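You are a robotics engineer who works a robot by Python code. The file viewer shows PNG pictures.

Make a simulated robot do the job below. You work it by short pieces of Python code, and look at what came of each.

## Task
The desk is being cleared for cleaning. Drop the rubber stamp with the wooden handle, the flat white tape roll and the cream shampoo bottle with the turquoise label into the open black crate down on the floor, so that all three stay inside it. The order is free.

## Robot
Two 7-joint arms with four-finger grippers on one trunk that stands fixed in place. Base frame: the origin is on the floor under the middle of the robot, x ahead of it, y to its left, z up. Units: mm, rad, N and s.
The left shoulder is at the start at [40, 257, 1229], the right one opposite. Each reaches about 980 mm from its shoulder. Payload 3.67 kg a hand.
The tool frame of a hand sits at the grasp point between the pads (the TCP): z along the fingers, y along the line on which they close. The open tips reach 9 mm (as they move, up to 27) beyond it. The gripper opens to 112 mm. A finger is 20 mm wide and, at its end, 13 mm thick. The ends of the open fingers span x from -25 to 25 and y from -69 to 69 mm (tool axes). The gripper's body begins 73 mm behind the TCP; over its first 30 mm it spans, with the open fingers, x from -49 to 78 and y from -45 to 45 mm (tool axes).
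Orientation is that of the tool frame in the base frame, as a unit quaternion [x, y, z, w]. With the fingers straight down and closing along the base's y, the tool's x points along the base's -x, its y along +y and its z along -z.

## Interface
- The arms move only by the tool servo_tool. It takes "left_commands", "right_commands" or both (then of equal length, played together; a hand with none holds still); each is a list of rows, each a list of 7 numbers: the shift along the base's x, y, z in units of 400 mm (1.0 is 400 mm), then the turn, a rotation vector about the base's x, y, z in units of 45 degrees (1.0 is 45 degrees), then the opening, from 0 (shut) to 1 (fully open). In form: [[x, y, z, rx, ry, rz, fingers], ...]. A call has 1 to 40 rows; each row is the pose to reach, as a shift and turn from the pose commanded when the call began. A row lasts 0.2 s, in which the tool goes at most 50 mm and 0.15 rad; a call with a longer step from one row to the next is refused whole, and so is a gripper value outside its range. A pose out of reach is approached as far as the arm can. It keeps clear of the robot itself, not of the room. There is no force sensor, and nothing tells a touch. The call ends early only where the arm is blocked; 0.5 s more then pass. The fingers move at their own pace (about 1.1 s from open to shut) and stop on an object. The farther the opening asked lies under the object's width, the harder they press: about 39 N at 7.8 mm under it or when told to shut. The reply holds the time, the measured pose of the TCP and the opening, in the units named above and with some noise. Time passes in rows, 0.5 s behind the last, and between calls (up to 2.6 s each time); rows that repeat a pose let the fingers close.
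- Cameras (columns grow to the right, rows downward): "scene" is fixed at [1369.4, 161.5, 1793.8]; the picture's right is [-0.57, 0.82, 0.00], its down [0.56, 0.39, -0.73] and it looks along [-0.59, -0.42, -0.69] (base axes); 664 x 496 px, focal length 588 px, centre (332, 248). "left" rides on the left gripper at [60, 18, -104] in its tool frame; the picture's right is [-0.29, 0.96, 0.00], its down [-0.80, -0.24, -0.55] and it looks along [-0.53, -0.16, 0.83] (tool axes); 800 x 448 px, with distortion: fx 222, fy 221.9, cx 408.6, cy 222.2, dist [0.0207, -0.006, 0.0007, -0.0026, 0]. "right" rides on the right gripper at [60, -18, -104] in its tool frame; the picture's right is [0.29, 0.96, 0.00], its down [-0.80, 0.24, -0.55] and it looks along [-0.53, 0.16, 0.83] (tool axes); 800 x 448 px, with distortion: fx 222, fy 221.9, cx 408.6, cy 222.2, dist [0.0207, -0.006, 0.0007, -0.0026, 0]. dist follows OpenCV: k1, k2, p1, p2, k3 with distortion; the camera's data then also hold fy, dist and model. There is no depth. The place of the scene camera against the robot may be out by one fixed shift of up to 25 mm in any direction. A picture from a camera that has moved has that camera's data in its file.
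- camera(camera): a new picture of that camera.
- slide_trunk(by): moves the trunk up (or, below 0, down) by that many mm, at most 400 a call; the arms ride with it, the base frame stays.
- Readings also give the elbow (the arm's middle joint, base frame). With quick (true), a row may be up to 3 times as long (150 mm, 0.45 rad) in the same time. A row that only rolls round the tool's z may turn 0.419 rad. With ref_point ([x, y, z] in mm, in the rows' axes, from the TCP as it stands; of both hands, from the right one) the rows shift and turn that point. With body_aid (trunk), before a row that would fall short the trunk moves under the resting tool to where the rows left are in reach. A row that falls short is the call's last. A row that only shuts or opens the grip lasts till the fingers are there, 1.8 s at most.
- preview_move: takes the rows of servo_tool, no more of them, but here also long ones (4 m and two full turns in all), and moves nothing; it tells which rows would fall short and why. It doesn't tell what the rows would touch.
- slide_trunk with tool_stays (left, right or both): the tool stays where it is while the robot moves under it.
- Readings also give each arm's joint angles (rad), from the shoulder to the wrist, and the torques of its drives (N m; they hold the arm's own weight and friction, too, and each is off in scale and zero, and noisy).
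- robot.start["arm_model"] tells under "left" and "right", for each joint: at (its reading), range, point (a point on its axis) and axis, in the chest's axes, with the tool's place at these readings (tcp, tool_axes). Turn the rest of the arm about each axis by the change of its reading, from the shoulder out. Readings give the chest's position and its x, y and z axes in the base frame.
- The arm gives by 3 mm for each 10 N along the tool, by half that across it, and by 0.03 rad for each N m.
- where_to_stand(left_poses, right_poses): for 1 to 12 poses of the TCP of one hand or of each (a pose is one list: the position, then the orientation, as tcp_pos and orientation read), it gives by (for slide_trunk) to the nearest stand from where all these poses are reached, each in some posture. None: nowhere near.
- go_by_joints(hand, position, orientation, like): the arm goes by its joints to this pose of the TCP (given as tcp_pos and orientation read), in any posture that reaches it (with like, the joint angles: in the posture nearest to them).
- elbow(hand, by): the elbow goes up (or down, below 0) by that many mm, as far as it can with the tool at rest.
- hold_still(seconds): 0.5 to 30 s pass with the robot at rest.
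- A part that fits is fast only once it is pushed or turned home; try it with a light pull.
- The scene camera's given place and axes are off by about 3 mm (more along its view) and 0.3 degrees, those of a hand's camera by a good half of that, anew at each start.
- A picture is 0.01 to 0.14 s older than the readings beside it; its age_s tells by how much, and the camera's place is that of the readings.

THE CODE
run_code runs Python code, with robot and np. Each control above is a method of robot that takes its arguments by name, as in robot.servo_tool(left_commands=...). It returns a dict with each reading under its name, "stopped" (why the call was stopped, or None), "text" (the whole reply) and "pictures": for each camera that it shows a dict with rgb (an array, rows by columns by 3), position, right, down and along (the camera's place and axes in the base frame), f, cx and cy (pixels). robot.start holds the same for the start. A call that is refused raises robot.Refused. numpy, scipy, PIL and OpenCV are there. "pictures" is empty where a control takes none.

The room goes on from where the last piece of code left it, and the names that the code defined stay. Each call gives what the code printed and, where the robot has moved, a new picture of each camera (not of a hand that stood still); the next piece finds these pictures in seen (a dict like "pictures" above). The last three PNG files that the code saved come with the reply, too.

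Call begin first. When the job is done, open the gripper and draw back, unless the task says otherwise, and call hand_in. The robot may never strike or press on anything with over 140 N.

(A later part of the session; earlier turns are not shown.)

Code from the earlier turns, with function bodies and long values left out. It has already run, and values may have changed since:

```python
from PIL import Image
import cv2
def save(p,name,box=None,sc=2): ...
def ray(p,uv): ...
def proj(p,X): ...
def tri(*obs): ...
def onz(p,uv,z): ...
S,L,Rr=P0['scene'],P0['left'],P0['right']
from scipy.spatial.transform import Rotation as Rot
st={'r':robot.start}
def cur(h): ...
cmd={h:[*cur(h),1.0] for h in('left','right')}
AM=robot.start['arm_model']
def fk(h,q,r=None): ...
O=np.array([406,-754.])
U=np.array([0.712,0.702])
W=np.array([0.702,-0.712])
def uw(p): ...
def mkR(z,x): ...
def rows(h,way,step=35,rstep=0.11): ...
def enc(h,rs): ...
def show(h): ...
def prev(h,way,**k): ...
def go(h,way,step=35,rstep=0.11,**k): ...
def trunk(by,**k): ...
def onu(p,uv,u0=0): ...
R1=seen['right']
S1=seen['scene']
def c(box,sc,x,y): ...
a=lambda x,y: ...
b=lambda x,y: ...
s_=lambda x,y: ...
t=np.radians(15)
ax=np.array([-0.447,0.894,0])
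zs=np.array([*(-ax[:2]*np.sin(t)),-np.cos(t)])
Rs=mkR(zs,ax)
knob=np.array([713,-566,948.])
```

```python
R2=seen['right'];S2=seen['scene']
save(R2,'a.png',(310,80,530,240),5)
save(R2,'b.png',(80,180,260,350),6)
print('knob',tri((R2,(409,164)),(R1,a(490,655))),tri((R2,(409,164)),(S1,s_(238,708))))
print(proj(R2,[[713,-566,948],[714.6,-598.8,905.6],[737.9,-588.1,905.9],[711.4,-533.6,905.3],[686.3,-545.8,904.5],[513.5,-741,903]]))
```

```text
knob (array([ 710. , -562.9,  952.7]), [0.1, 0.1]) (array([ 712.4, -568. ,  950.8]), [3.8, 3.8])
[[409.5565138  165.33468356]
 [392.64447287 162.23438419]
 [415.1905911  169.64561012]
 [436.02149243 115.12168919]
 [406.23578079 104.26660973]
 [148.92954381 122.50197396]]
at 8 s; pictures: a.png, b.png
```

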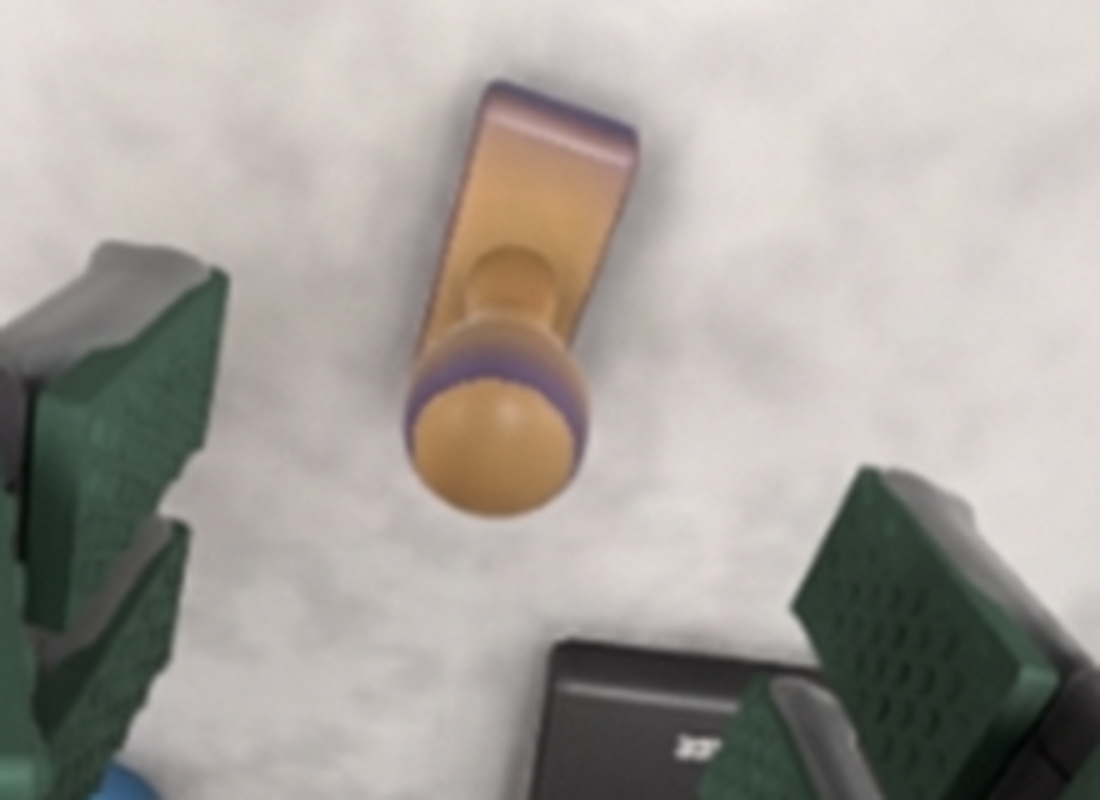

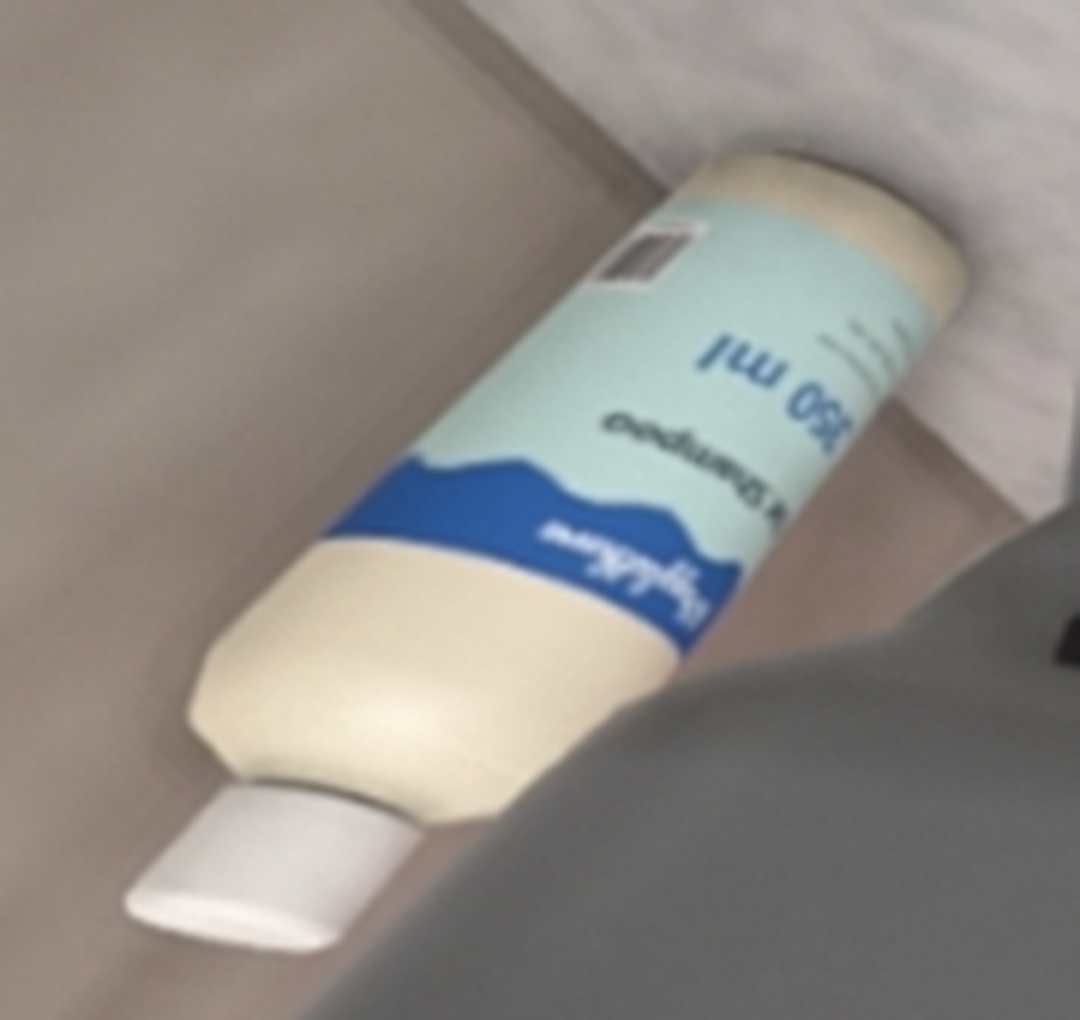

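```python
knob=np.array([712,-565,950.])
go('right',[(knob,None,None),(None,None,None)],step=20)
p=robot.camera(camera='right')['pictures']['right'];save(p,'a.png',(250,60,600,340),3)
go('right',[(None,None,0.0),(None,None,0.0)])
```

```text
right tcp [ 708.8 -564.7  951.8] err [-3.2  0.3  1.8] rot err 0.21 open 72.9 elbow [313.6, -464.2, 1319.6] q [-1.143, 2.47, 0.428, 0.995, 2.133, -1.004, 1.164] chest z 1228.8 stopped None
right tcp [ 710.4 -565.   950.1] err [-1.6  0.   0.1] rot err 0.11 open 29.0 elbow [313.6, -465.2, 1317.4] q [-1.147, 2.473, 0.429, 0.993, 2.131, -1.004, 1.166] chest z 1228.8 stopped None
at 10 s; pictures: scene, right, a.png
```

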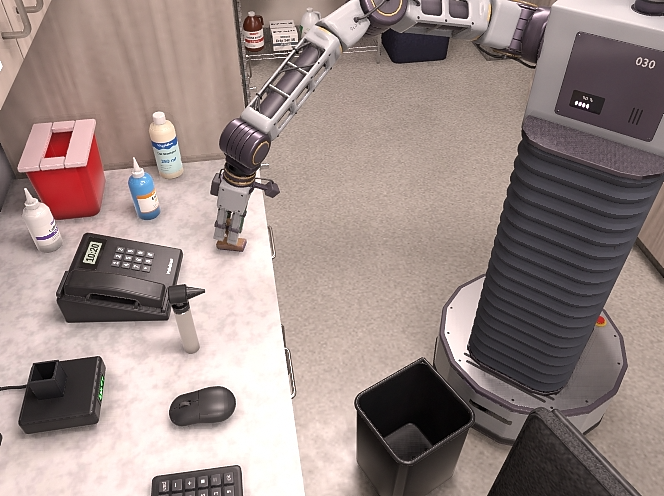

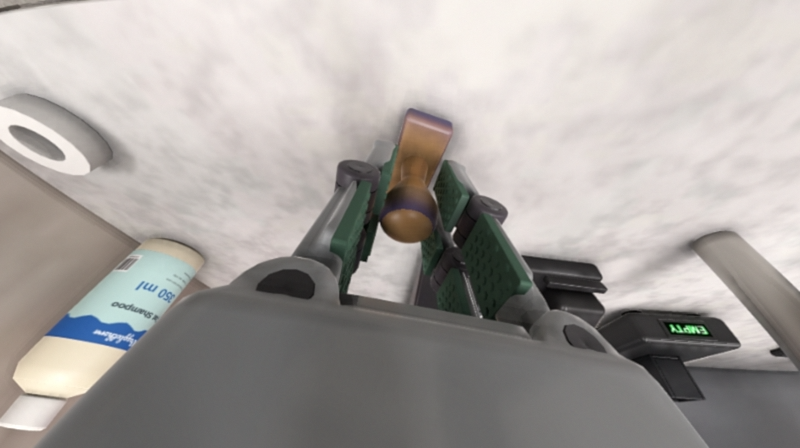

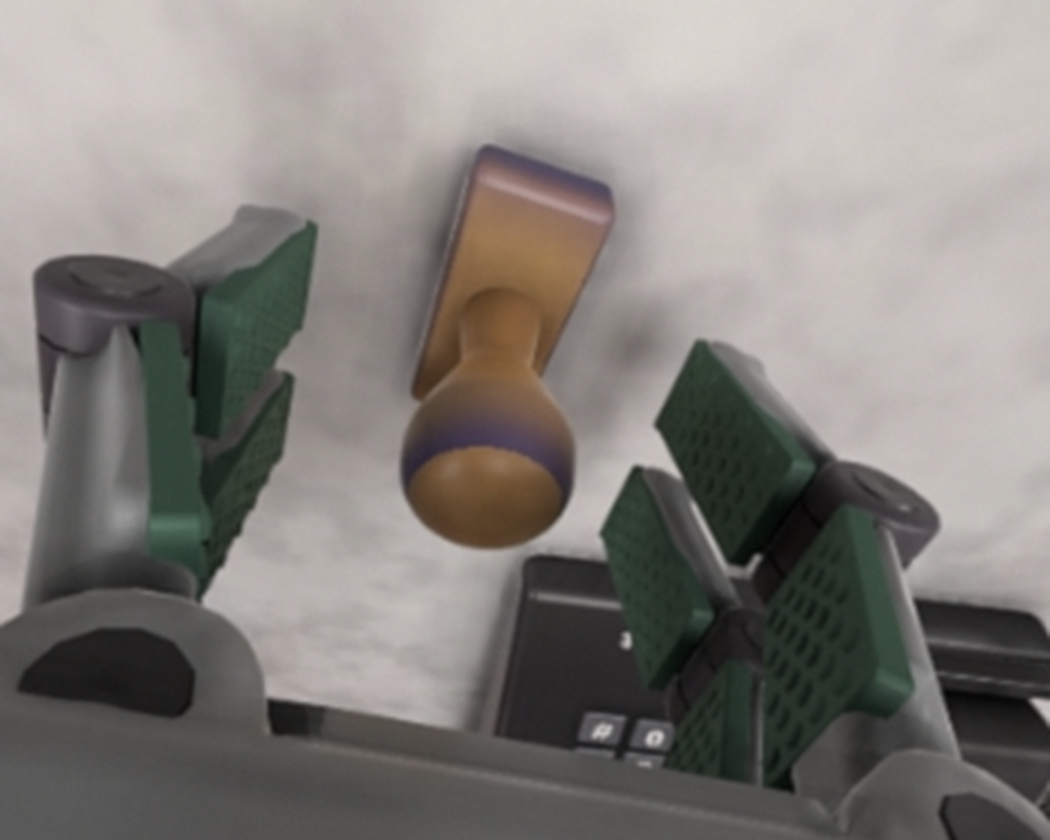

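```python
R3=seen['right']
go('right',[((700,-550,1020),None,None)],step=20)
crate=np.array([503,-162.])
for ang in (160,180):
  Rc=mkR((0,0,-1),(np.cos(np.radians(ang)),np.sin(np.radians(ang)),0))
  for z in (400,250,180,120):
    r=robot.where_to_stand(right_poses=[[*crate,z,*Rc.as_quat()]]);print(ang,z,r['text'])
```

```text
right tcp [ 698.8 -550.4 1020.3] err [-1.2 -0.4  0.3] rot err 0.12 open 29.0 elbow [288.5, -472.4, 1361.0] q [-0.97, 2.447, 0.408, 1.114, 2.094, -1.091, 1.208] chest z 1228.8 stopped None
160 400 by: -300.0
160 250 by: -300.0
160 180 by: -300.0
160 120 by: None
180 400 by: -300.0
180 250 by: -300.0
180 180 by: -300.0
180 120 by: None
at 11 s; pictures: scene, right
```

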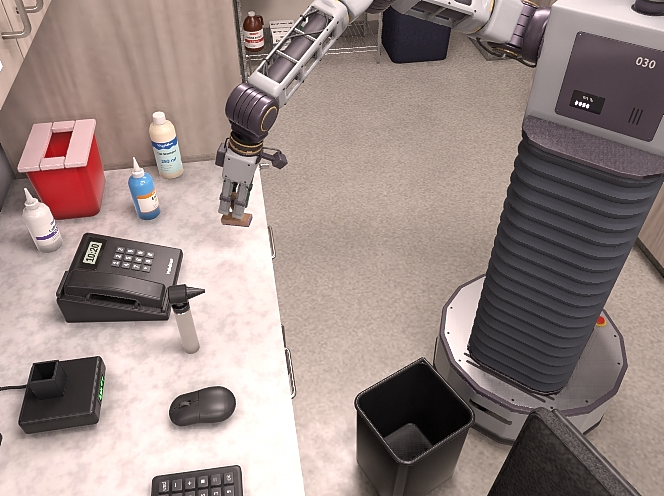

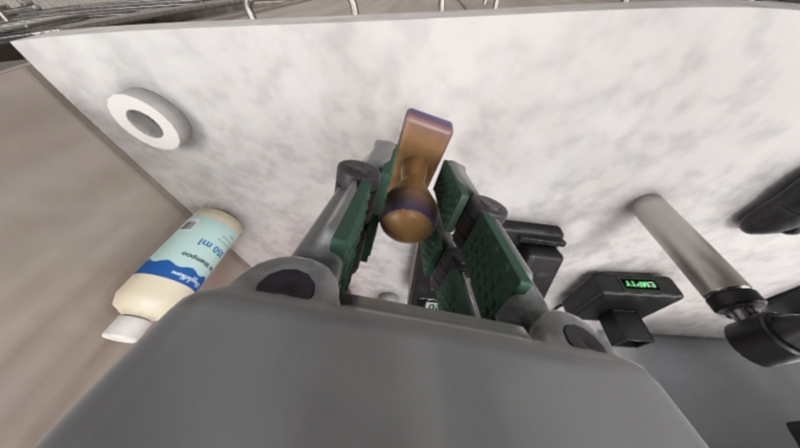

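```python
Rc=mkR((0,0,-1),(np.cos(np.radians(159)),np.sin(np.radians(159)),0))
prev('right',[((600,-420,1030),None,None),((503,-162,900),Rc,None)])
ok=go('right',[((600,-420,1030),None,None),((503,-162,900),Rc,None)],step=30)
```

```text
14 rows: every row is in reach
right tcp [ 500.7 -161.   901.2] err [-2.3  1.   1.2] rot err 0.39 open 29.0 elbow [316.5, -435.6, 1357.0] q [-1.052, 2.552, 0.709, 1.946, 1.833, -0.929, 1.45] chest z 1226.5 stopped None
at 16 s; pictures: scene, right
```

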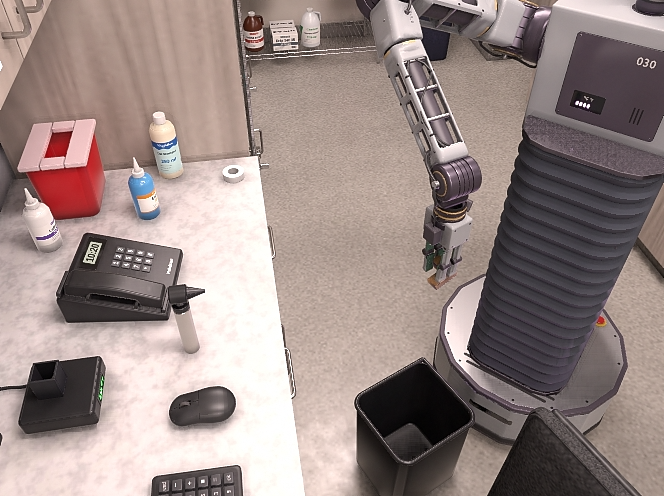

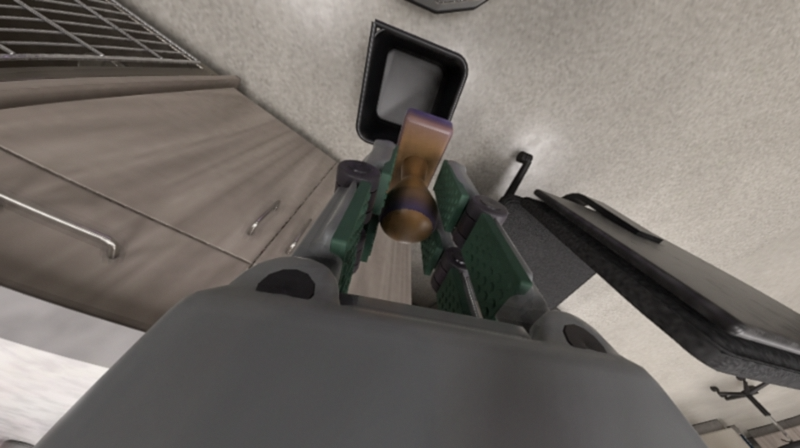

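```python
R4=seen['right']
print([onz(R4,u,320).tolist() for u in [(374,19),(470,56),(353,138)]])
trunk(-340)
show('right');show('left')
prev('right',[((503,-162,420),Rc,None),((503,-162,120),Rc,None)])
```

```text
[[327.9, -223.7, 320.0], [412.7, 0.9, 320.0], [580.7, -329.5, 320.0]]
trunk [3.8, 0.8, 892.8] None [-10.0, 504.0]
right tcp [ 500.8 -161.7  562.5] err [0. 0. 0.] rot err 0.0 open 29.0 elbow [317.7, -433.3, 1019.7] q [-1.065, 2.55, 0.716, 1.941, 1.822, -0.93, 1.454] chest z 892.8 stopped None
left tcp [378.5 261.  921.4] err [0. 0. 0.] rot err 0.0 open 112.1 elbow [188.9, 567.3, 968.3] q [1.991, 1.168, -1.323, 2.138, 2.086, -1.993, 1.105] chest z 892.8 stopped None
14 rows: right hand would fall short: row 2, 3, 4, 5, 6, 7, 8, 9, 10, 11, 12, 13, 14 (row 2: joint 1, 2 at its end (1 is at the shoulder); short by 16.0 mm and 0.0 rad; another posture of the arm reaches the last pose; with body_aid the robot looks for a place from which the rows are in reach)
at 21 s; pictures: scene, right, left
```

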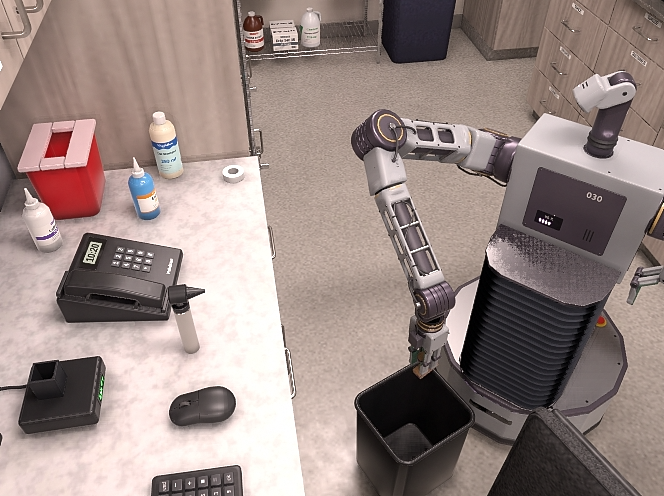

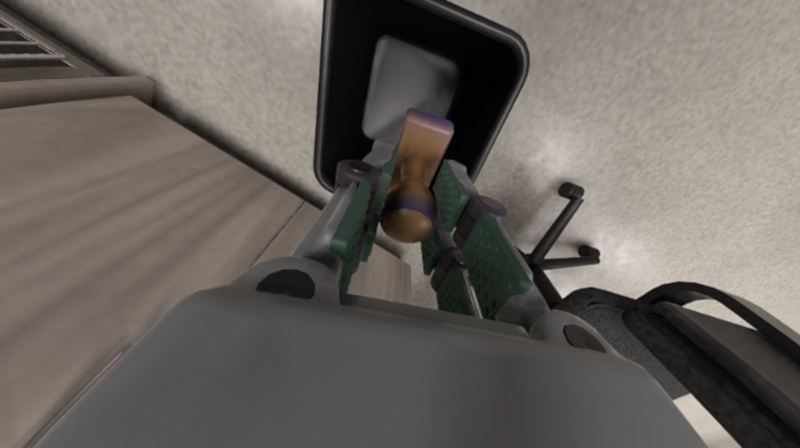

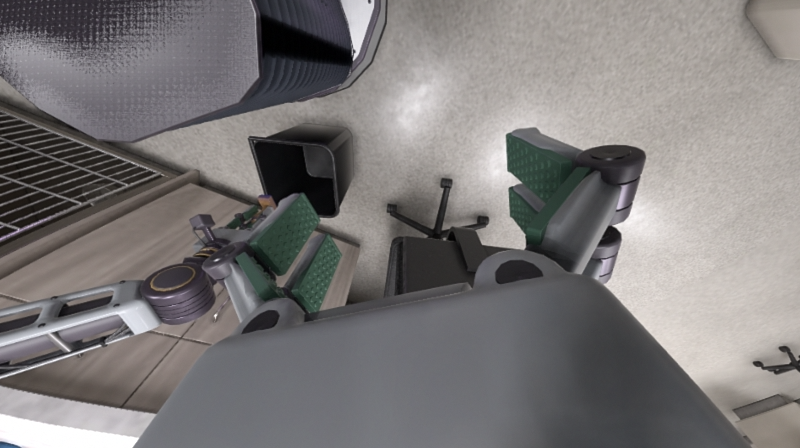

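```python
from scipy.optimize import least_squares
lim=np.array(AM['right']['range'])
def ik(p,R,q0,h='right',chestz=None,wq=1.0,elb=None):
    r=dict(st['r'])
    if chestz is not None: r['chest position']=[r['chest position'][0],r['chest position'][1],chestz]
    Rm=R.as_matrix();q0=np.array(q0,float)
    def f(q):
        pts,Rt=fk(h,q,r)
        e=[pts[7]-p,300*Rot.from_matrix(Rt@Rm.T).as_rotvec(),wq*(q-q0)]
        if elb is not None: e.append(0.02*(pts[3]-elb))
        return np.concatenate(e)
    s=least_squares(f,np.clip(q0,lim[:,0]+0.03,lim[:,1]-0.03),bounds=(lim[:,0]+0.02,lim[:,1]-0.02))
    pts,_=fk(h,s.x,r)
    return s.x,pts,np.linalg.norm(f(s.x)[:6])
q=np.array([1.0,0.5,-1.0,1.5,1.0,-1,1.0])
for z in (120,160,200,300,400,500,600,650):
    q,pts,e=ik(np.array([503,-162,z]),Rc,q);print(z,q.round(2),pts[3].round(),round(e,1))
```

```text
120 [ 0.59  0.23 -1.27  0.7   0.86 -0.89  0.95] [ 241. -304.  609.] 0.0
160 [ 0.59  0.35 -1.27  0.95  0.83 -1.    1.05] [ 237. -347.  617.] 0.0
200 [ 0.6   0.44 -1.26  1.13  0.82 -1.08  1.11] [ 234. -377.  628.] 0.0
300 [ 0.65  0.6  -1.23  1.47  0.85 -1.28  1.21] [ 234. -427.  656.] 0.0
400 [ 0.72  0.7  -1.17  1.7   0.93 -1.46  1.27] [ 239. -456.  686.] 0.0
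500 [ 0.81  0.75 -1.09  1.86  1.04 -1.63  1.32] [ 249. -472.  714.] 0.0
600 [ 0.92  0.76 -1.    1.94  1.17 -1.8   1.37] [ 267. -476.  743.] 0.0
650 [ 0.98  0.75 -0.96  1.96  1.24 -1.88  1.39] [ 278. -474.  758.] 0.0
at 21 s; pictures: none, as the robot has not moved
```

```python
def gbj(h,p,R,like=None):
    k={} if like is None else {'like':[float(x) for x in like]}
    r=robot.go_by_joints(hand=h,position=[float(x) for x in p],orientation=R.as_quat().tolist(),**k);st['r']=r
    cmd[h]=[np.array(p,float),R,cmd[h][2]];show(h)
try:
    gbj('right',(503,-162,600),Rc,[0.92,0.76,-1.0,1.94,1.17,-1.8,1.37])
    prev('right',[((503,-162,420),Rc,None),((503,-162,120),Rc,None)])
except robot.Refused as e: print('refused',e)
```

```text
refused it found no way there; nothing moved
at 21 s; pictures: scene
```

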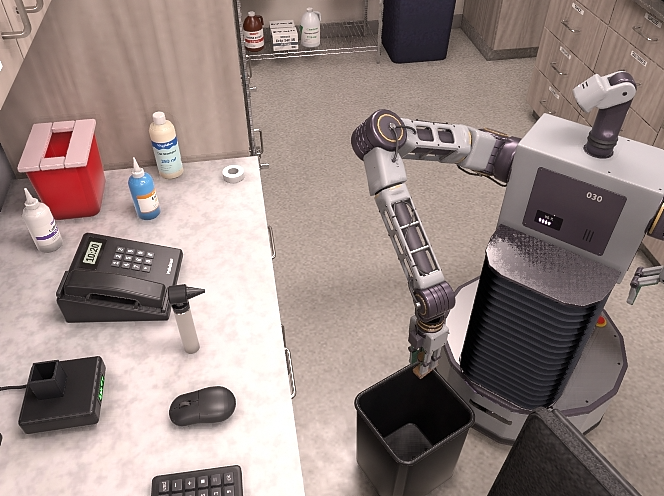

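```python
qn=np.array(st['r']['right_joint angles'])
def chk(qa,qb):
    P=np.array([fk('right',qa+(qb-qa)*s)[0] for s in np.linspace(0,1,11)])
    T=P[:,7];d=T[-1]-T[0];L_=np.linalg.norm(d)
    tt=np.clip((T-T[0])@d/max(L_**2,1e-6),0,1);dev=np.linalg.norm(T-T[0]-tt[:,None]*d,axis=1).max()
    print('dev',round(dev),'sink',round(min(T[0,2],T[-1,2])-T[:,2].min()),'max w',uw(P.reshape(-1,3))[:,1].max())
pA=np.array([350,-350,640.])
qA,pts,e=ik(pA,Rc,[-0.2,1.9,0,2,1.5,-1.3,1.0],wq=3);print(qA.round(2),pts[3].round(),e)
qB,pts,e=ik(pA,Rc,[0.3,1.1,-0.4,2,1.2,-1.7,1.0],wq=3);print(qB.round(2),pts[3].round(),e)
qC=np.array([0.92,0.76,-1.0,1.94,1.17,-1.8,1.37])
chk(qn,qC);chk(qn,qA);chk(qA,qB);chk(qB,qC)
prev('right',[(pA,Rc,None)])
```

```text
[ 0.05  1.95 -0.26  2.42  1.69 -1.15  1.14] [  64. -582. 1021.] 0.06128499490137054
[ 0.43  1.72 -0.57  2.42  1.56 -1.38  1.15] [  49. -603.  939.] 0.09190431047798284
dev 355 sink 16 max w -127.3
dev 76 sink 0 max w -261.7
dev 6 sink 0 max w -323.8
dev 34 sink 4 max w -281.0
8 rows: every row is in reach
at 21 s; pictures: scene
```

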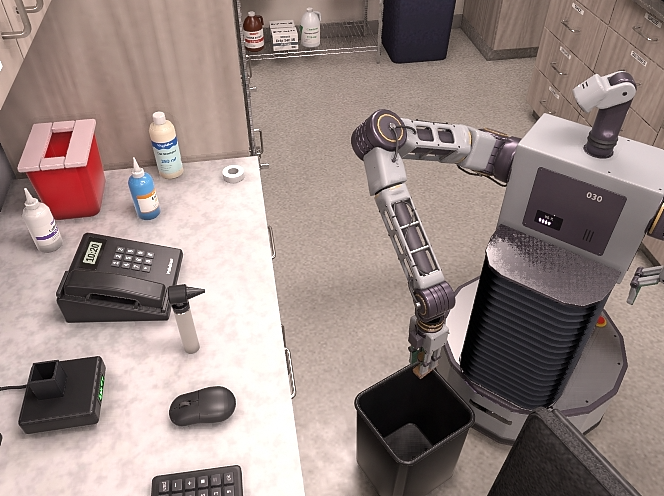

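```python
try:
    gbj('right',pA,Rc,qB)
    gbj('right',(503,-162,600),Rc,qC)
    prev('right',[((503,-162,420),Rc,None),((503,-162,120),Rc,None)])
except robot.Refused as e: print('refused',e)
```

```text
right tcp [ 349.5 -351.2  640.7] err [-0.5 -1.2  0.7] rot err 0.12 open 29.0 elbow [49.1, -605.2, 938.3] q [0.422, 1.738, -0.541, 2.438, 1.585, -1.379, 1.154] chest z 887.2 stopped None
right tcp [ 503.4 -161.3  599.7] err [ 0.4  0.7 -0.3] rot err 0.15 open 29.0 elbow [267.8, -477.9, 733.5] q [0.897, 0.747, -0.965, 1.962, 1.154, -1.836, 1.375] chest z 888.5 stopped None
15 rows: every row is in reach
at 31 s; pictures: scene, right
```

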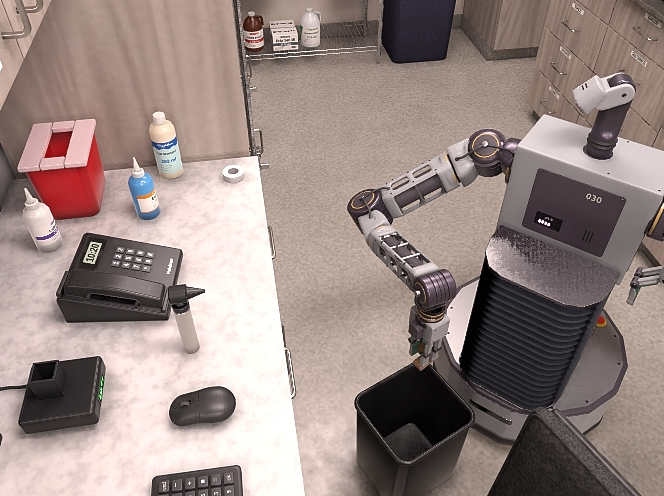

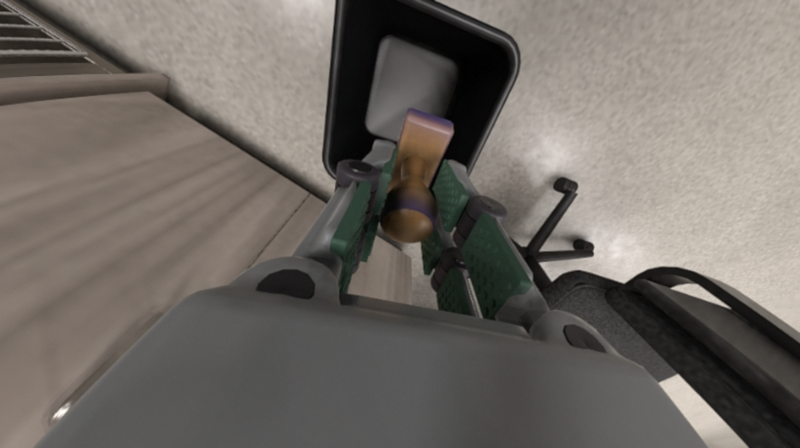

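```python
R5=seen['right']
go('right',[((512,-165,430),Rc,None)])
R6=robot.camera(camera='right')['pictures']['right']
ex=np.array([np.cos(np.radians(159)),np.sin(np.radians(159))]);ey=np.array([-ex[1],ex[0]])
def rect(cn,hx,hy,z): 
    cs=[(hx,hy),(hx,-hy),(-hx,-hy),(-hx,hy),(hx,hy)];o=[]
    for (a0,b0),(a1,b1) in zip(cs,cs[1:]):
        for s in np.linspace(0,1,12): o.append([*(cn+ex*(a0+(a1-a0)*s)+ey*(b0+(b1-b0)*s)),z])
    return np.array(o)
def over(p,pts,name,sc=2,box=None):
    im=cv2.resize(p['rgb'],None,fx=sc,fy=sc,interpolation=cv2.INTER_CUBIC)
    for u in proj(p,pts):
        if abs(u).max()<5000: cv2.circle(im,(int((u[0]+.5)*sc),int((u[1]+.5)*sc)),2,(255,0,0),-1)
    im=Image.fromarray(im)
    if box: im=im.crop([b_*sc for b_ in box])
    im.save(name)
pts=np.r_[rect(crate,133,120,320),rect(crate,115,105,8)]
over(R5,pts,'a.png',3,(250,0,600,260));over(R6,pts,'b.png',2,(150,0,700,330))
```

```text
right tcp [ 511.3 -163.3  428.3] err [-0.7  1.7 -1.7] rot err 0.12 open 29.0 elbow [242.0, -462.3, 686.3] q [0.74, 0.707, -1.122, 1.747, 0.949, -1.529, 1.278] chest z 889.3 stopped None
at 32 s; pictures: scene, right, a.png, b.png
```

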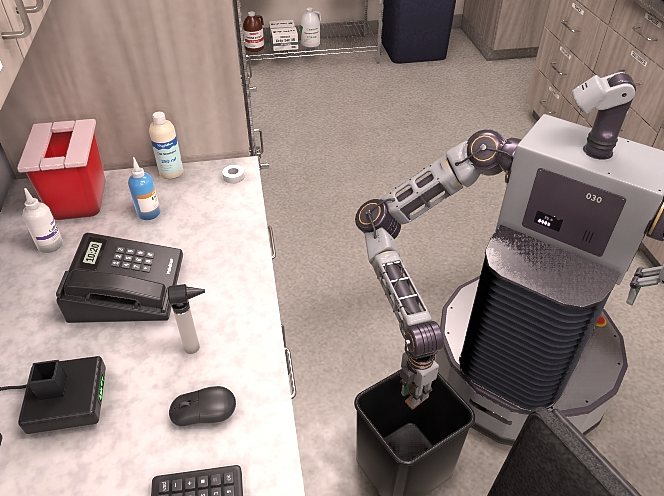

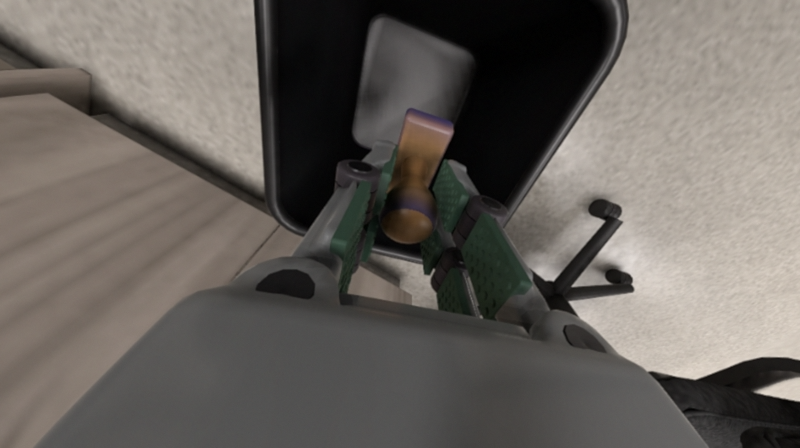

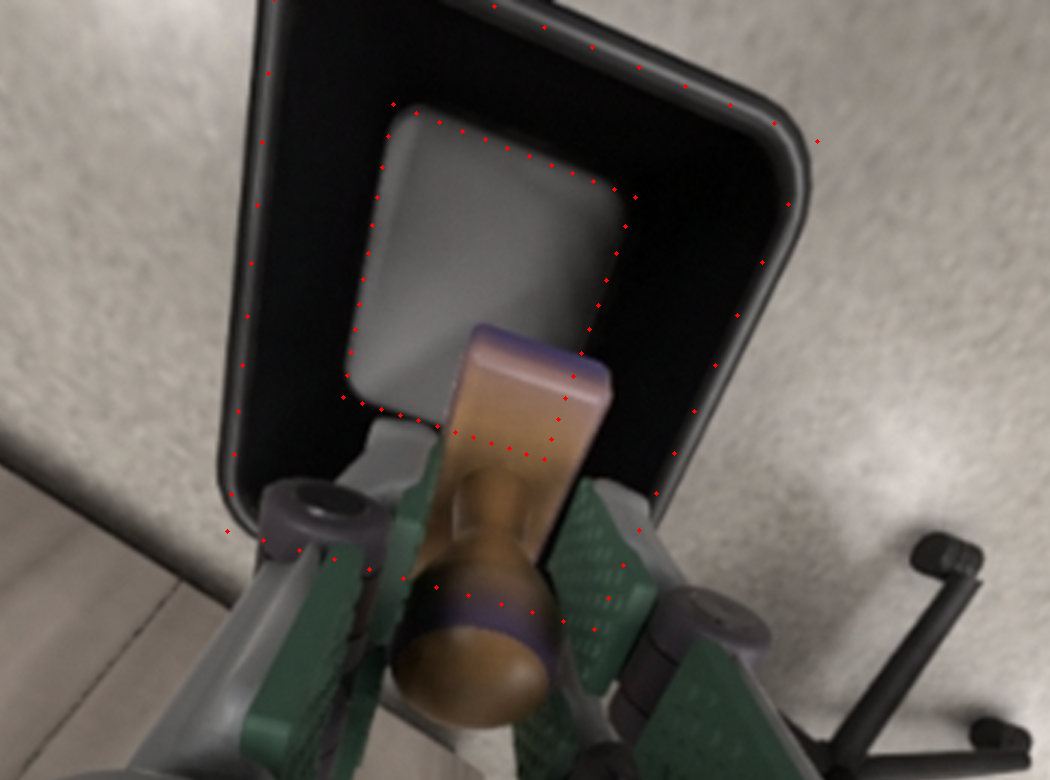

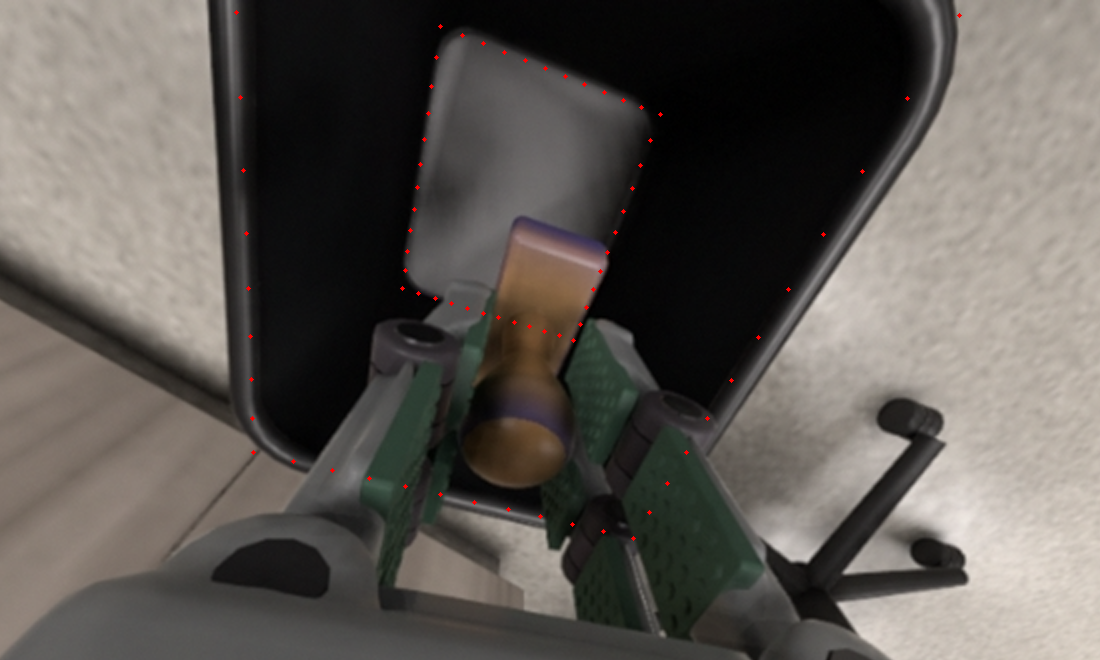

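```python
xy=crate-ex*18+ey*30
print(xy)
prev('right',[((*xy,400),Rc,None),((*xy,105),Rc,None)])
go('right',[((*xy,400),Rc,None),((*xy,220),Rc,None)],step=25)
```

```text
[ 509.05340919 -196.45803589]
11 rows: every row is in reach
right tcp [ 507.9 -196.8  219.1] err [-1.2 -0.3 -0.9] rot err 0.12 open 29.0 elbow [222.3, -414.8, 632.8] q [0.581, 0.543, -1.204, 1.251, 0.822, -1.134, 1.087] chest z 889.3 stopped None
at 35 s; pictures: scene, right
```

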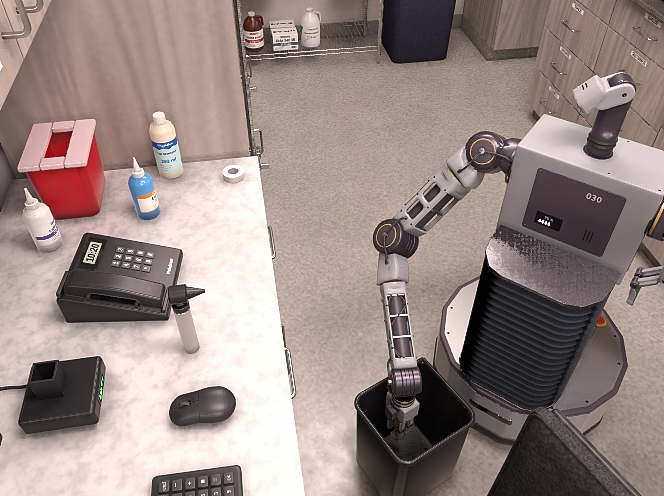

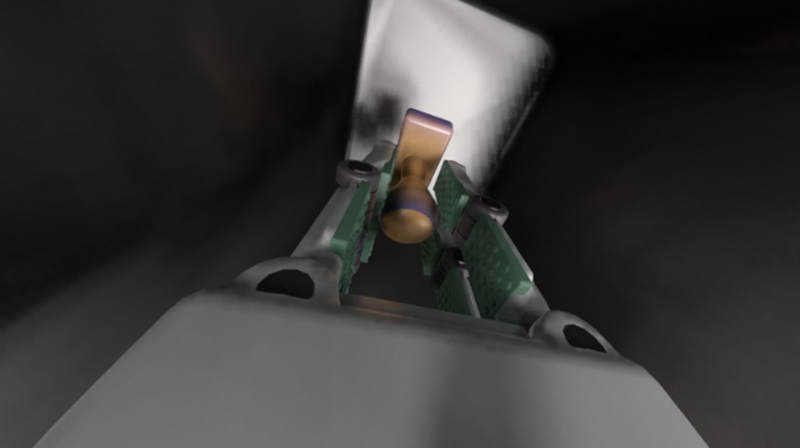

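```python
xy=crate-ex*18+ey*15
if go('right',[((*xy,115),Rc,None),(None,None,None)],step=20):
    p=robot.camera(camera='scene')['pictures']['scene'];save(p,'a.png',(330,300,530,496),4)
    go('right',[(None,None,0.55),(None,None,None),(None,None,None)])
    go('right',[((*xy,420),Rc,None)],step=30)
```

```text
right tcp [ 512.4 -183.1  115.5] err [-2.  -0.6  0.5] rot err 0.15 open 29.0 elbow [241.1, -313.0, 605.0] q [0.585, 0.248, -1.222, 0.695, 0.848, -0.894, 0.899] chest z 889.3 stopped None
right tcp [ 513.6 -181.9  114.6] err [-0.8  0.6 -0.4] rot err 0.15 open 61.1 elbow [242.8, -309.8, 606.9] q [0.586, 0.243, -1.22, 0.686, 0.848, -0.894, 0.897] chest z 889.3 stopped None
right tcp [ 516.  -182.8  421.8] err [ 1.6 -0.3  1.8] rot err 0.19 open 61.1 elbow [234.6, -471.2, 690.2] q [0.724, 0.733, -1.112, 1.733, 0.951, -1.504, 1.243] chest z 889.4 stopped None
at 41 s; pictures: scene, right, a.png
```

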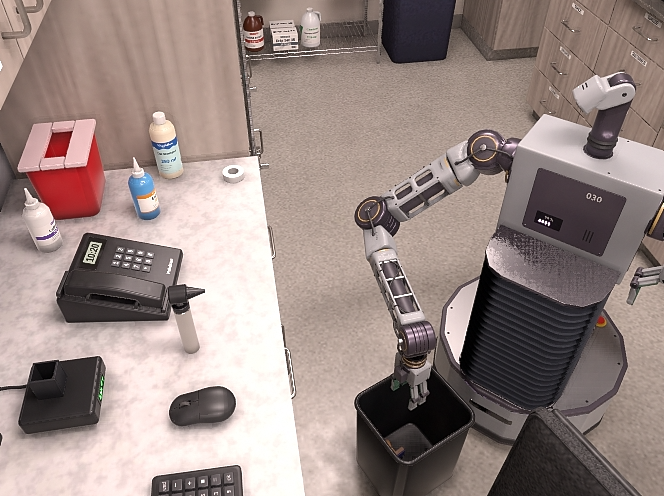

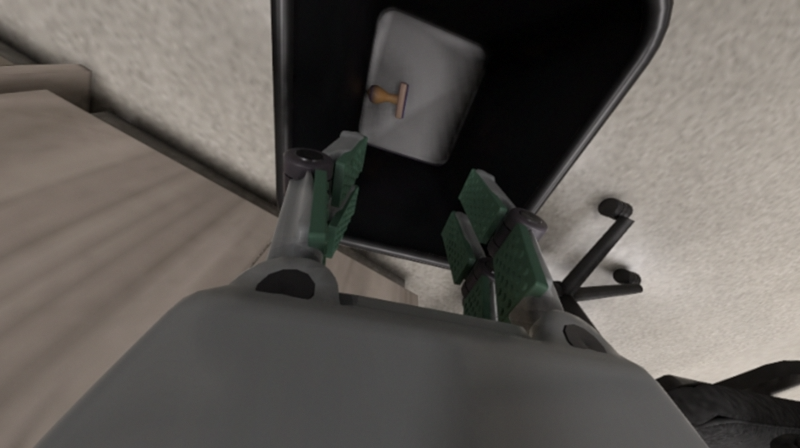

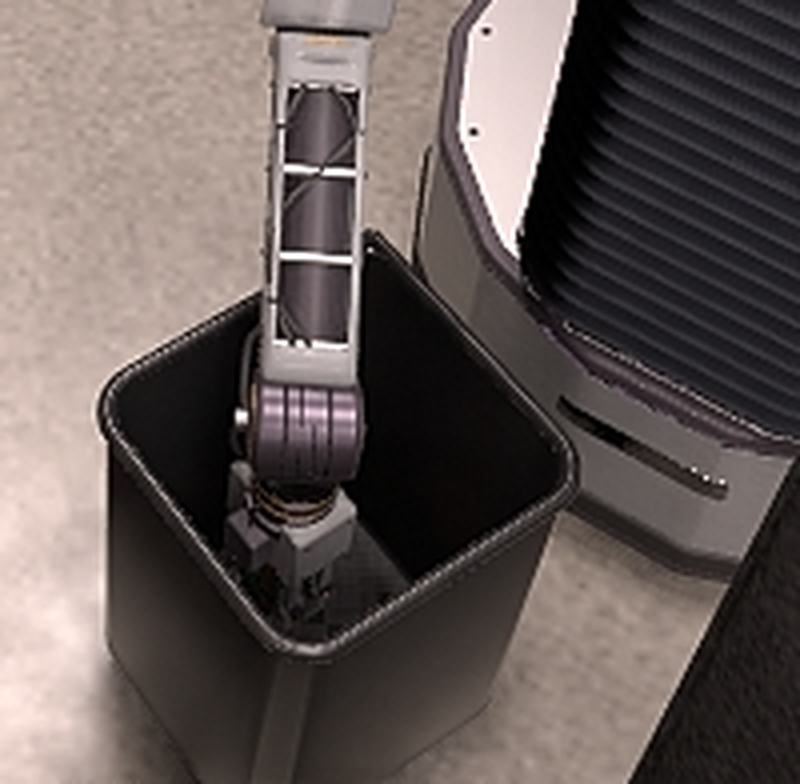

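```python
R7=seen['right']
save(R7,'a.png',(270,110,570,330),4)
def tool_cam(p,pos,R):
    q=dict(p);Ri=R.inv()
    q['position']=Ri.apply(np.array(p['position'])-pos)
    for k in('right','down','along'): q[k]=Ri.apply(p[k])
    return q
TC=tool_cam(R7,*cur('right'));print(TC['position'])
def onx(uv,x=25):
    o,d=ray(TC,uv);return (o+d*(x-o[0])/d[0]).round(1)
print(onx((366,136)),onx((474,169)),onx((355,135)),onx((483,173)),onx((307,127)),onx((522,193)))
def d2(ang): return np.array([np.cos(np.radians(ang)),np.sin(np.radians(ang)),0])
def clear(pts):
    P=np.vstack([np.linspace(pts[i],pts[i+1],15) for i in (1,2,3,4,5)]);Q=uw(P)
    du=np.maximum(Q[:,0]-0,0);dw=np.maximum(0-Q[:,1],0);return np.hypot(du,dw).min().round()
tape=np.array([513.5,-741,913.])
for cz in (1229,1330,1390):
 for xa in (135,90,45):
  for tilt in (0,10):
    zz=np.array([*(-d2(xa)[:2]*np.sin(np.radians(tilt))),-np.cos(np.radians(tilt))]);Rt=mkR(zz,d2(xa))
    q,pts,e=ik(tape,Rt,[1.4,0.9,-1.2,1.3,1.3,-1.5,1.0],chestz=cz);print(cz,xa,tilt,q.round(2),pts[3].round(),round(e,1),'clear',clear(pts))
```

```text
[  62.95231551  -17.78554682 -103.01878613]
[ 25.  -33.5  39.8] [25.  39.4 40.5] [ 25.  -39.3  34.8] [25.  45.2 37.5] [ 25.  -61.9  22.4] [25.  66.1 20.1]
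1229 135 0 [ 1.15  1.32 -1.27  1.01  1.54 -1.43  0.46] [ 149. -586. 1193.] 0.0 clear 46.0
1229 135 10 [ 1.16  1.44 -1.35  1.23  1.49 -1.23  0.59] [ 110. -597. 1208.] 0.0 clear 57.0
1229 90 0 [ 1.15  1.32 -1.27  1.02  1.54 -1.43  1.25] [ 148. -586. 1193.] 0.0 clear 46.0
1229 90 10 [ 1.16  1.37 -1.32  1.17  1.38 -1.37  1.4 ] [ 134. -591. 1199.] 0.0 clear 72.0
1229 45 0 [ 1.15  1.32 -1.26  1.02  1.54 -1.43  2.04] [ 148. -586. 1192.] 0.0 clear 46.0
1229 45 10 [ 1.17  1.26 -1.27  1.01  1.37 -1.52  2.1 ] [ 168. -578. 1187.] 0.0 clear 74.0
1330 135 0 [ 0.98  1.21 -1.25  0.86  1.57 -1.26  0.41] [ 172. -571. 1256.] 0.0 clear 52.0
1330 135 10 [ 0.99  1.34 -1.37  1.11  1.52 -1.04  0.57] [ 135. -588. 1277.] 0.0 clear 60.0
1330 90 0 [ 0.98  1.21 -1.25  0.86  1.57 -1.26  1.19] [ 172. -571. 1256.] 0.0 clear 52.0
1330 90 10 [ 1.01  1.27 -1.34  1.04  1.41 -1.19  1.39] [ 157. -579. 1267.] 0.0 clear 76.0
1330 45 0 [ 0.98  1.21 -1.25  0.86  1.58 -1.26  1.98] [ 171. -571. 1256.] 0.0 clear 52.0
1330 45 10 [ 1.02  1.15 -1.28  0.85  1.39 -1.35  2.07] [ 190. -561. 1251.] 0.0 clear 81.0
1390 135 0 [ 0.89  1.09 -1.2   0.7   1.56 -1.19  0.33] [ 194. -550. 1283.] 0.0 clear 59.0
1390 135 10 [ 0.88  1.24 -1.33  0.98  1.53 -0.96  0.53] [ 154. -575. 1307.] 0.0 clear 63.0
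1390 90 0 [ 0.89  1.09 -1.2   0.7   1.56 -1.19  1.12] [ 194. -550. 1283.] 0.0 clear 58.0
1390 90 10 [ 0.92  1.17 -1.32  0.9   1.41 -1.1   1.35] [ 176. -564. 1297.] 0.0 clear 81.0
1390 45 0 [ 0.89  1.09 -1.2   0.7   1.56 -1.19  1.91] [ 193. -550. 1283.] 0.0 clear 58.0
1390 45 10 [ 0.94  1.03 -1.25  0.68  1.38 -1.26  2.01] [ 212. -539. 1280.] 0.0 clear 90.0
at 41 s; pictures: a.png
```

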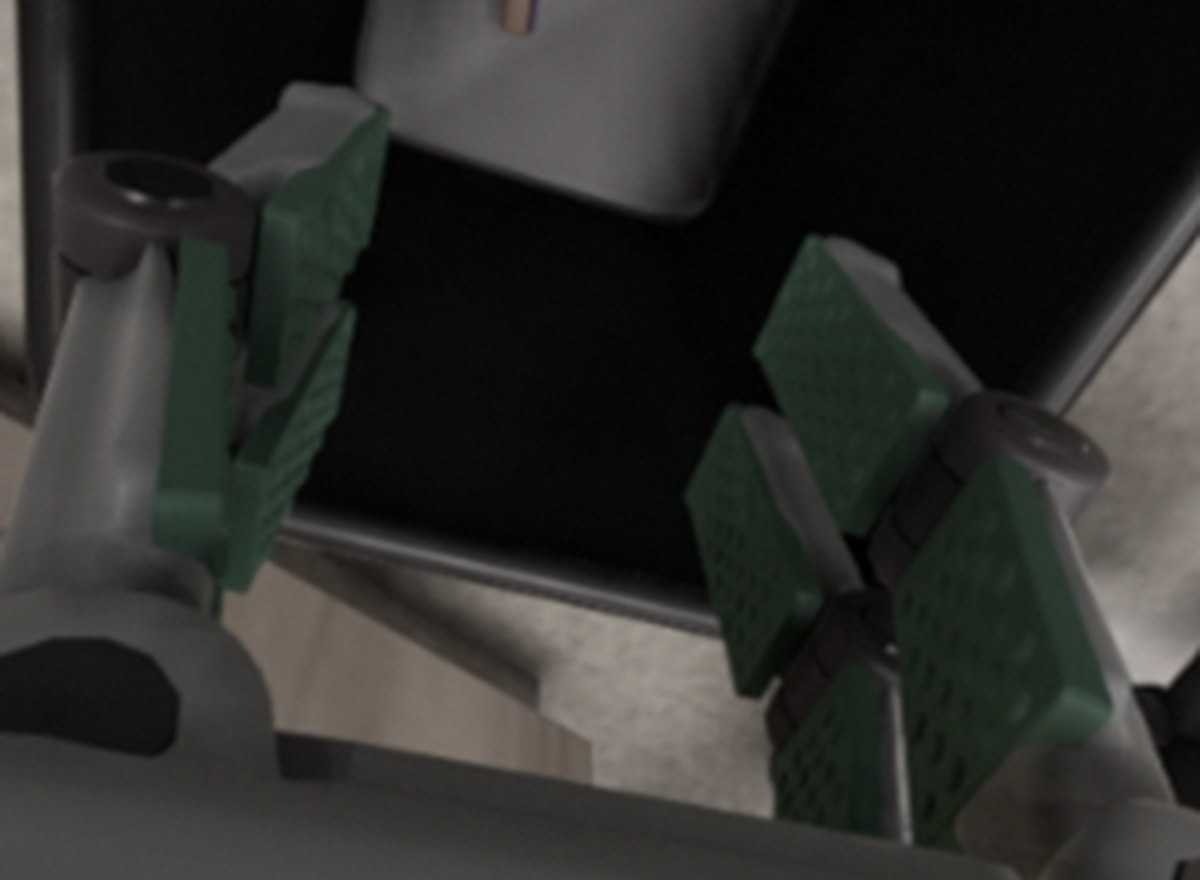

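```python
go('right',[((510,-230,640),Rc,0.72)],step=40)
trunk(400)
show('right')
def tiltR(xa,tilt):
    return mkR(np.array([*(-d2(xa)[:2]*np.sin(np.radians(tilt))),-np.cos(np.radians(tilt))]),d2(xa))
def fromuw(u,w,z): return np.array([*(O+U*u+W*w),z])
Rt=tiltR(70,12)
prev('right',[(fromuw(230,-100,1050),tiltR(110,10),None),(fromuw(170,40,1020),Rt,None),(fromuw(95,66,970),Rt,None),(tape,Rt,None)])
```

```text
right tcp [ 510.6 -229.7  639.6] err [ 0.6  0.3 -0.4] rot err 0.23 open 81.2 elbow [244.0, -518.8, 769.8] q [0.96, 0.909, -0.925, 1.979, 1.281, -1.833, 1.279] chest z 887.6 stopped None
trunk [5.3, 0.0, 1285.2] None [-410.0, 104.0]
right tcp [ 511.3 -228.8 1037.9] err [0. 0. 0.] rot err 0.0 open 81.2 elbow [243.8, -516.6, 1164.4] q [0.963, 0.909, -0.929, 1.983, 1.285, -1.833, 1.283] chest z 1285.2 stopped None
21 rows: every row is in reach
at 48 s; pictures: scene, right, left
```

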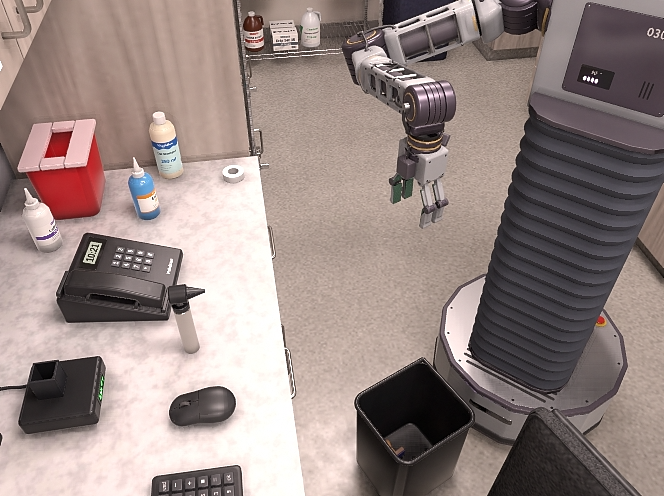

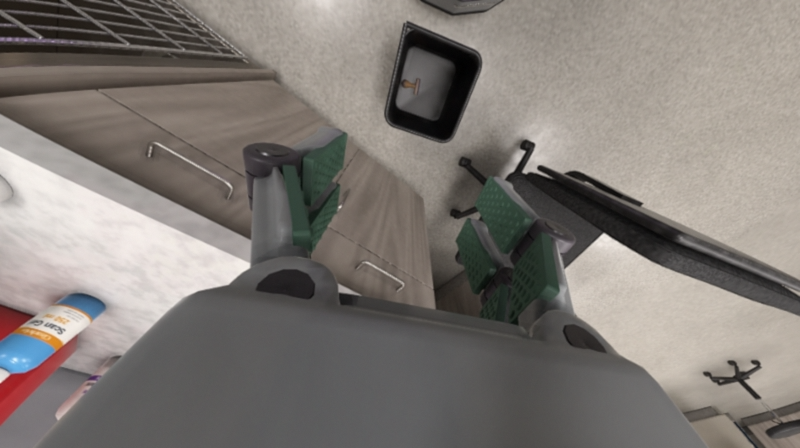

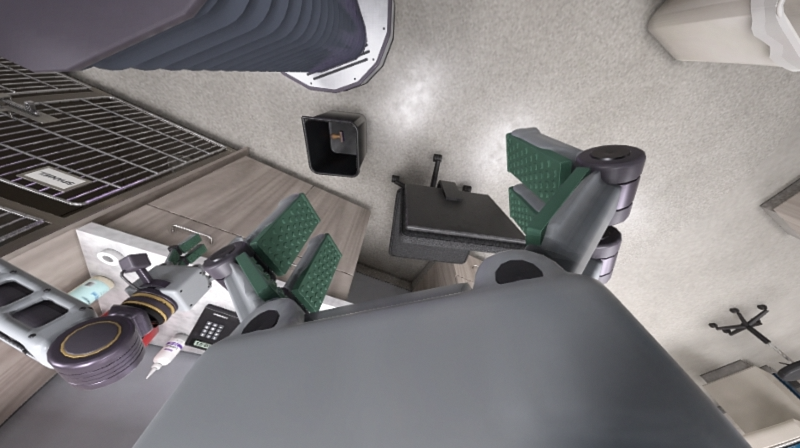

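```python
go('right',[(fromuw(230,-100,1050),tiltR(110,10),None),(fromuw(150,55,1010),Rt,None)])
def nowpts(): return fk('right',st['r']['right_joint angles'])[0]
print(uw(nowpts()),clear(nowpts()))
```

```text
right tcp [ 551.  -689.7 1010. ] err [-0.4 -1.8  0. ] rot err 0.33 open 81.2 elbow [167.2, -582.0, 1219.3] q [0.894, 1.216, -0.785, 1.22, 1.121, -1.669, 1.813] chest z 1289.2 stopped None
[[ 143.9 -665.8 1290.4]
 [  91.  -612.1 1290.4]
 [  41.9 -521.6 1267.5]
 [ -45.1 -294.4 1218.7]
 [  13.6 -176.3 1217.4]
 [ 188.5   31.1 1231.9]
 [ 178.6   36.1 1178. ]
 [ 149.    51.1 1014.8]] 124.0
at 52 s; pictures: scene, right
```

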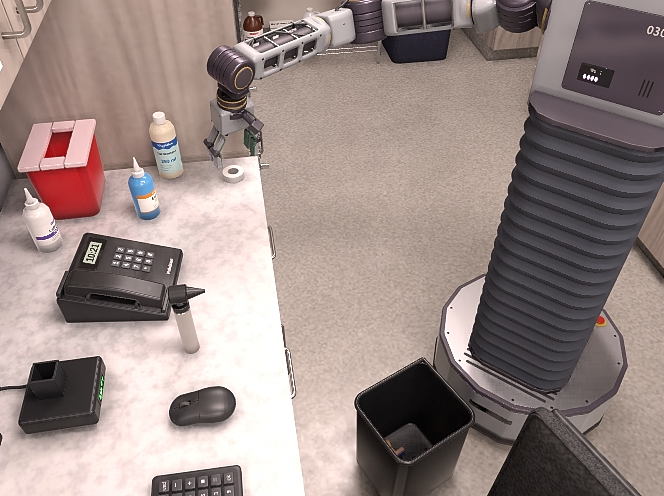

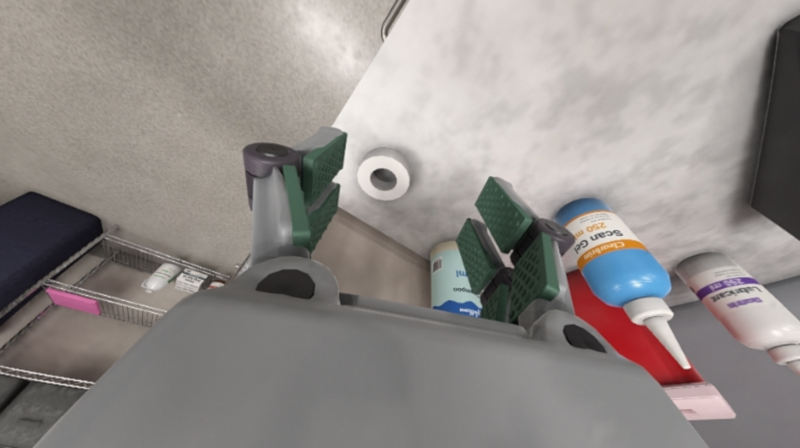

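```python
R8=seen['right']
save(R8,'a.png',(340,130,430,215),10)
save(R2,'b.png',(95,75,205,160),10)
```

```text
at 52 s; pictures: a.png, b.png
```

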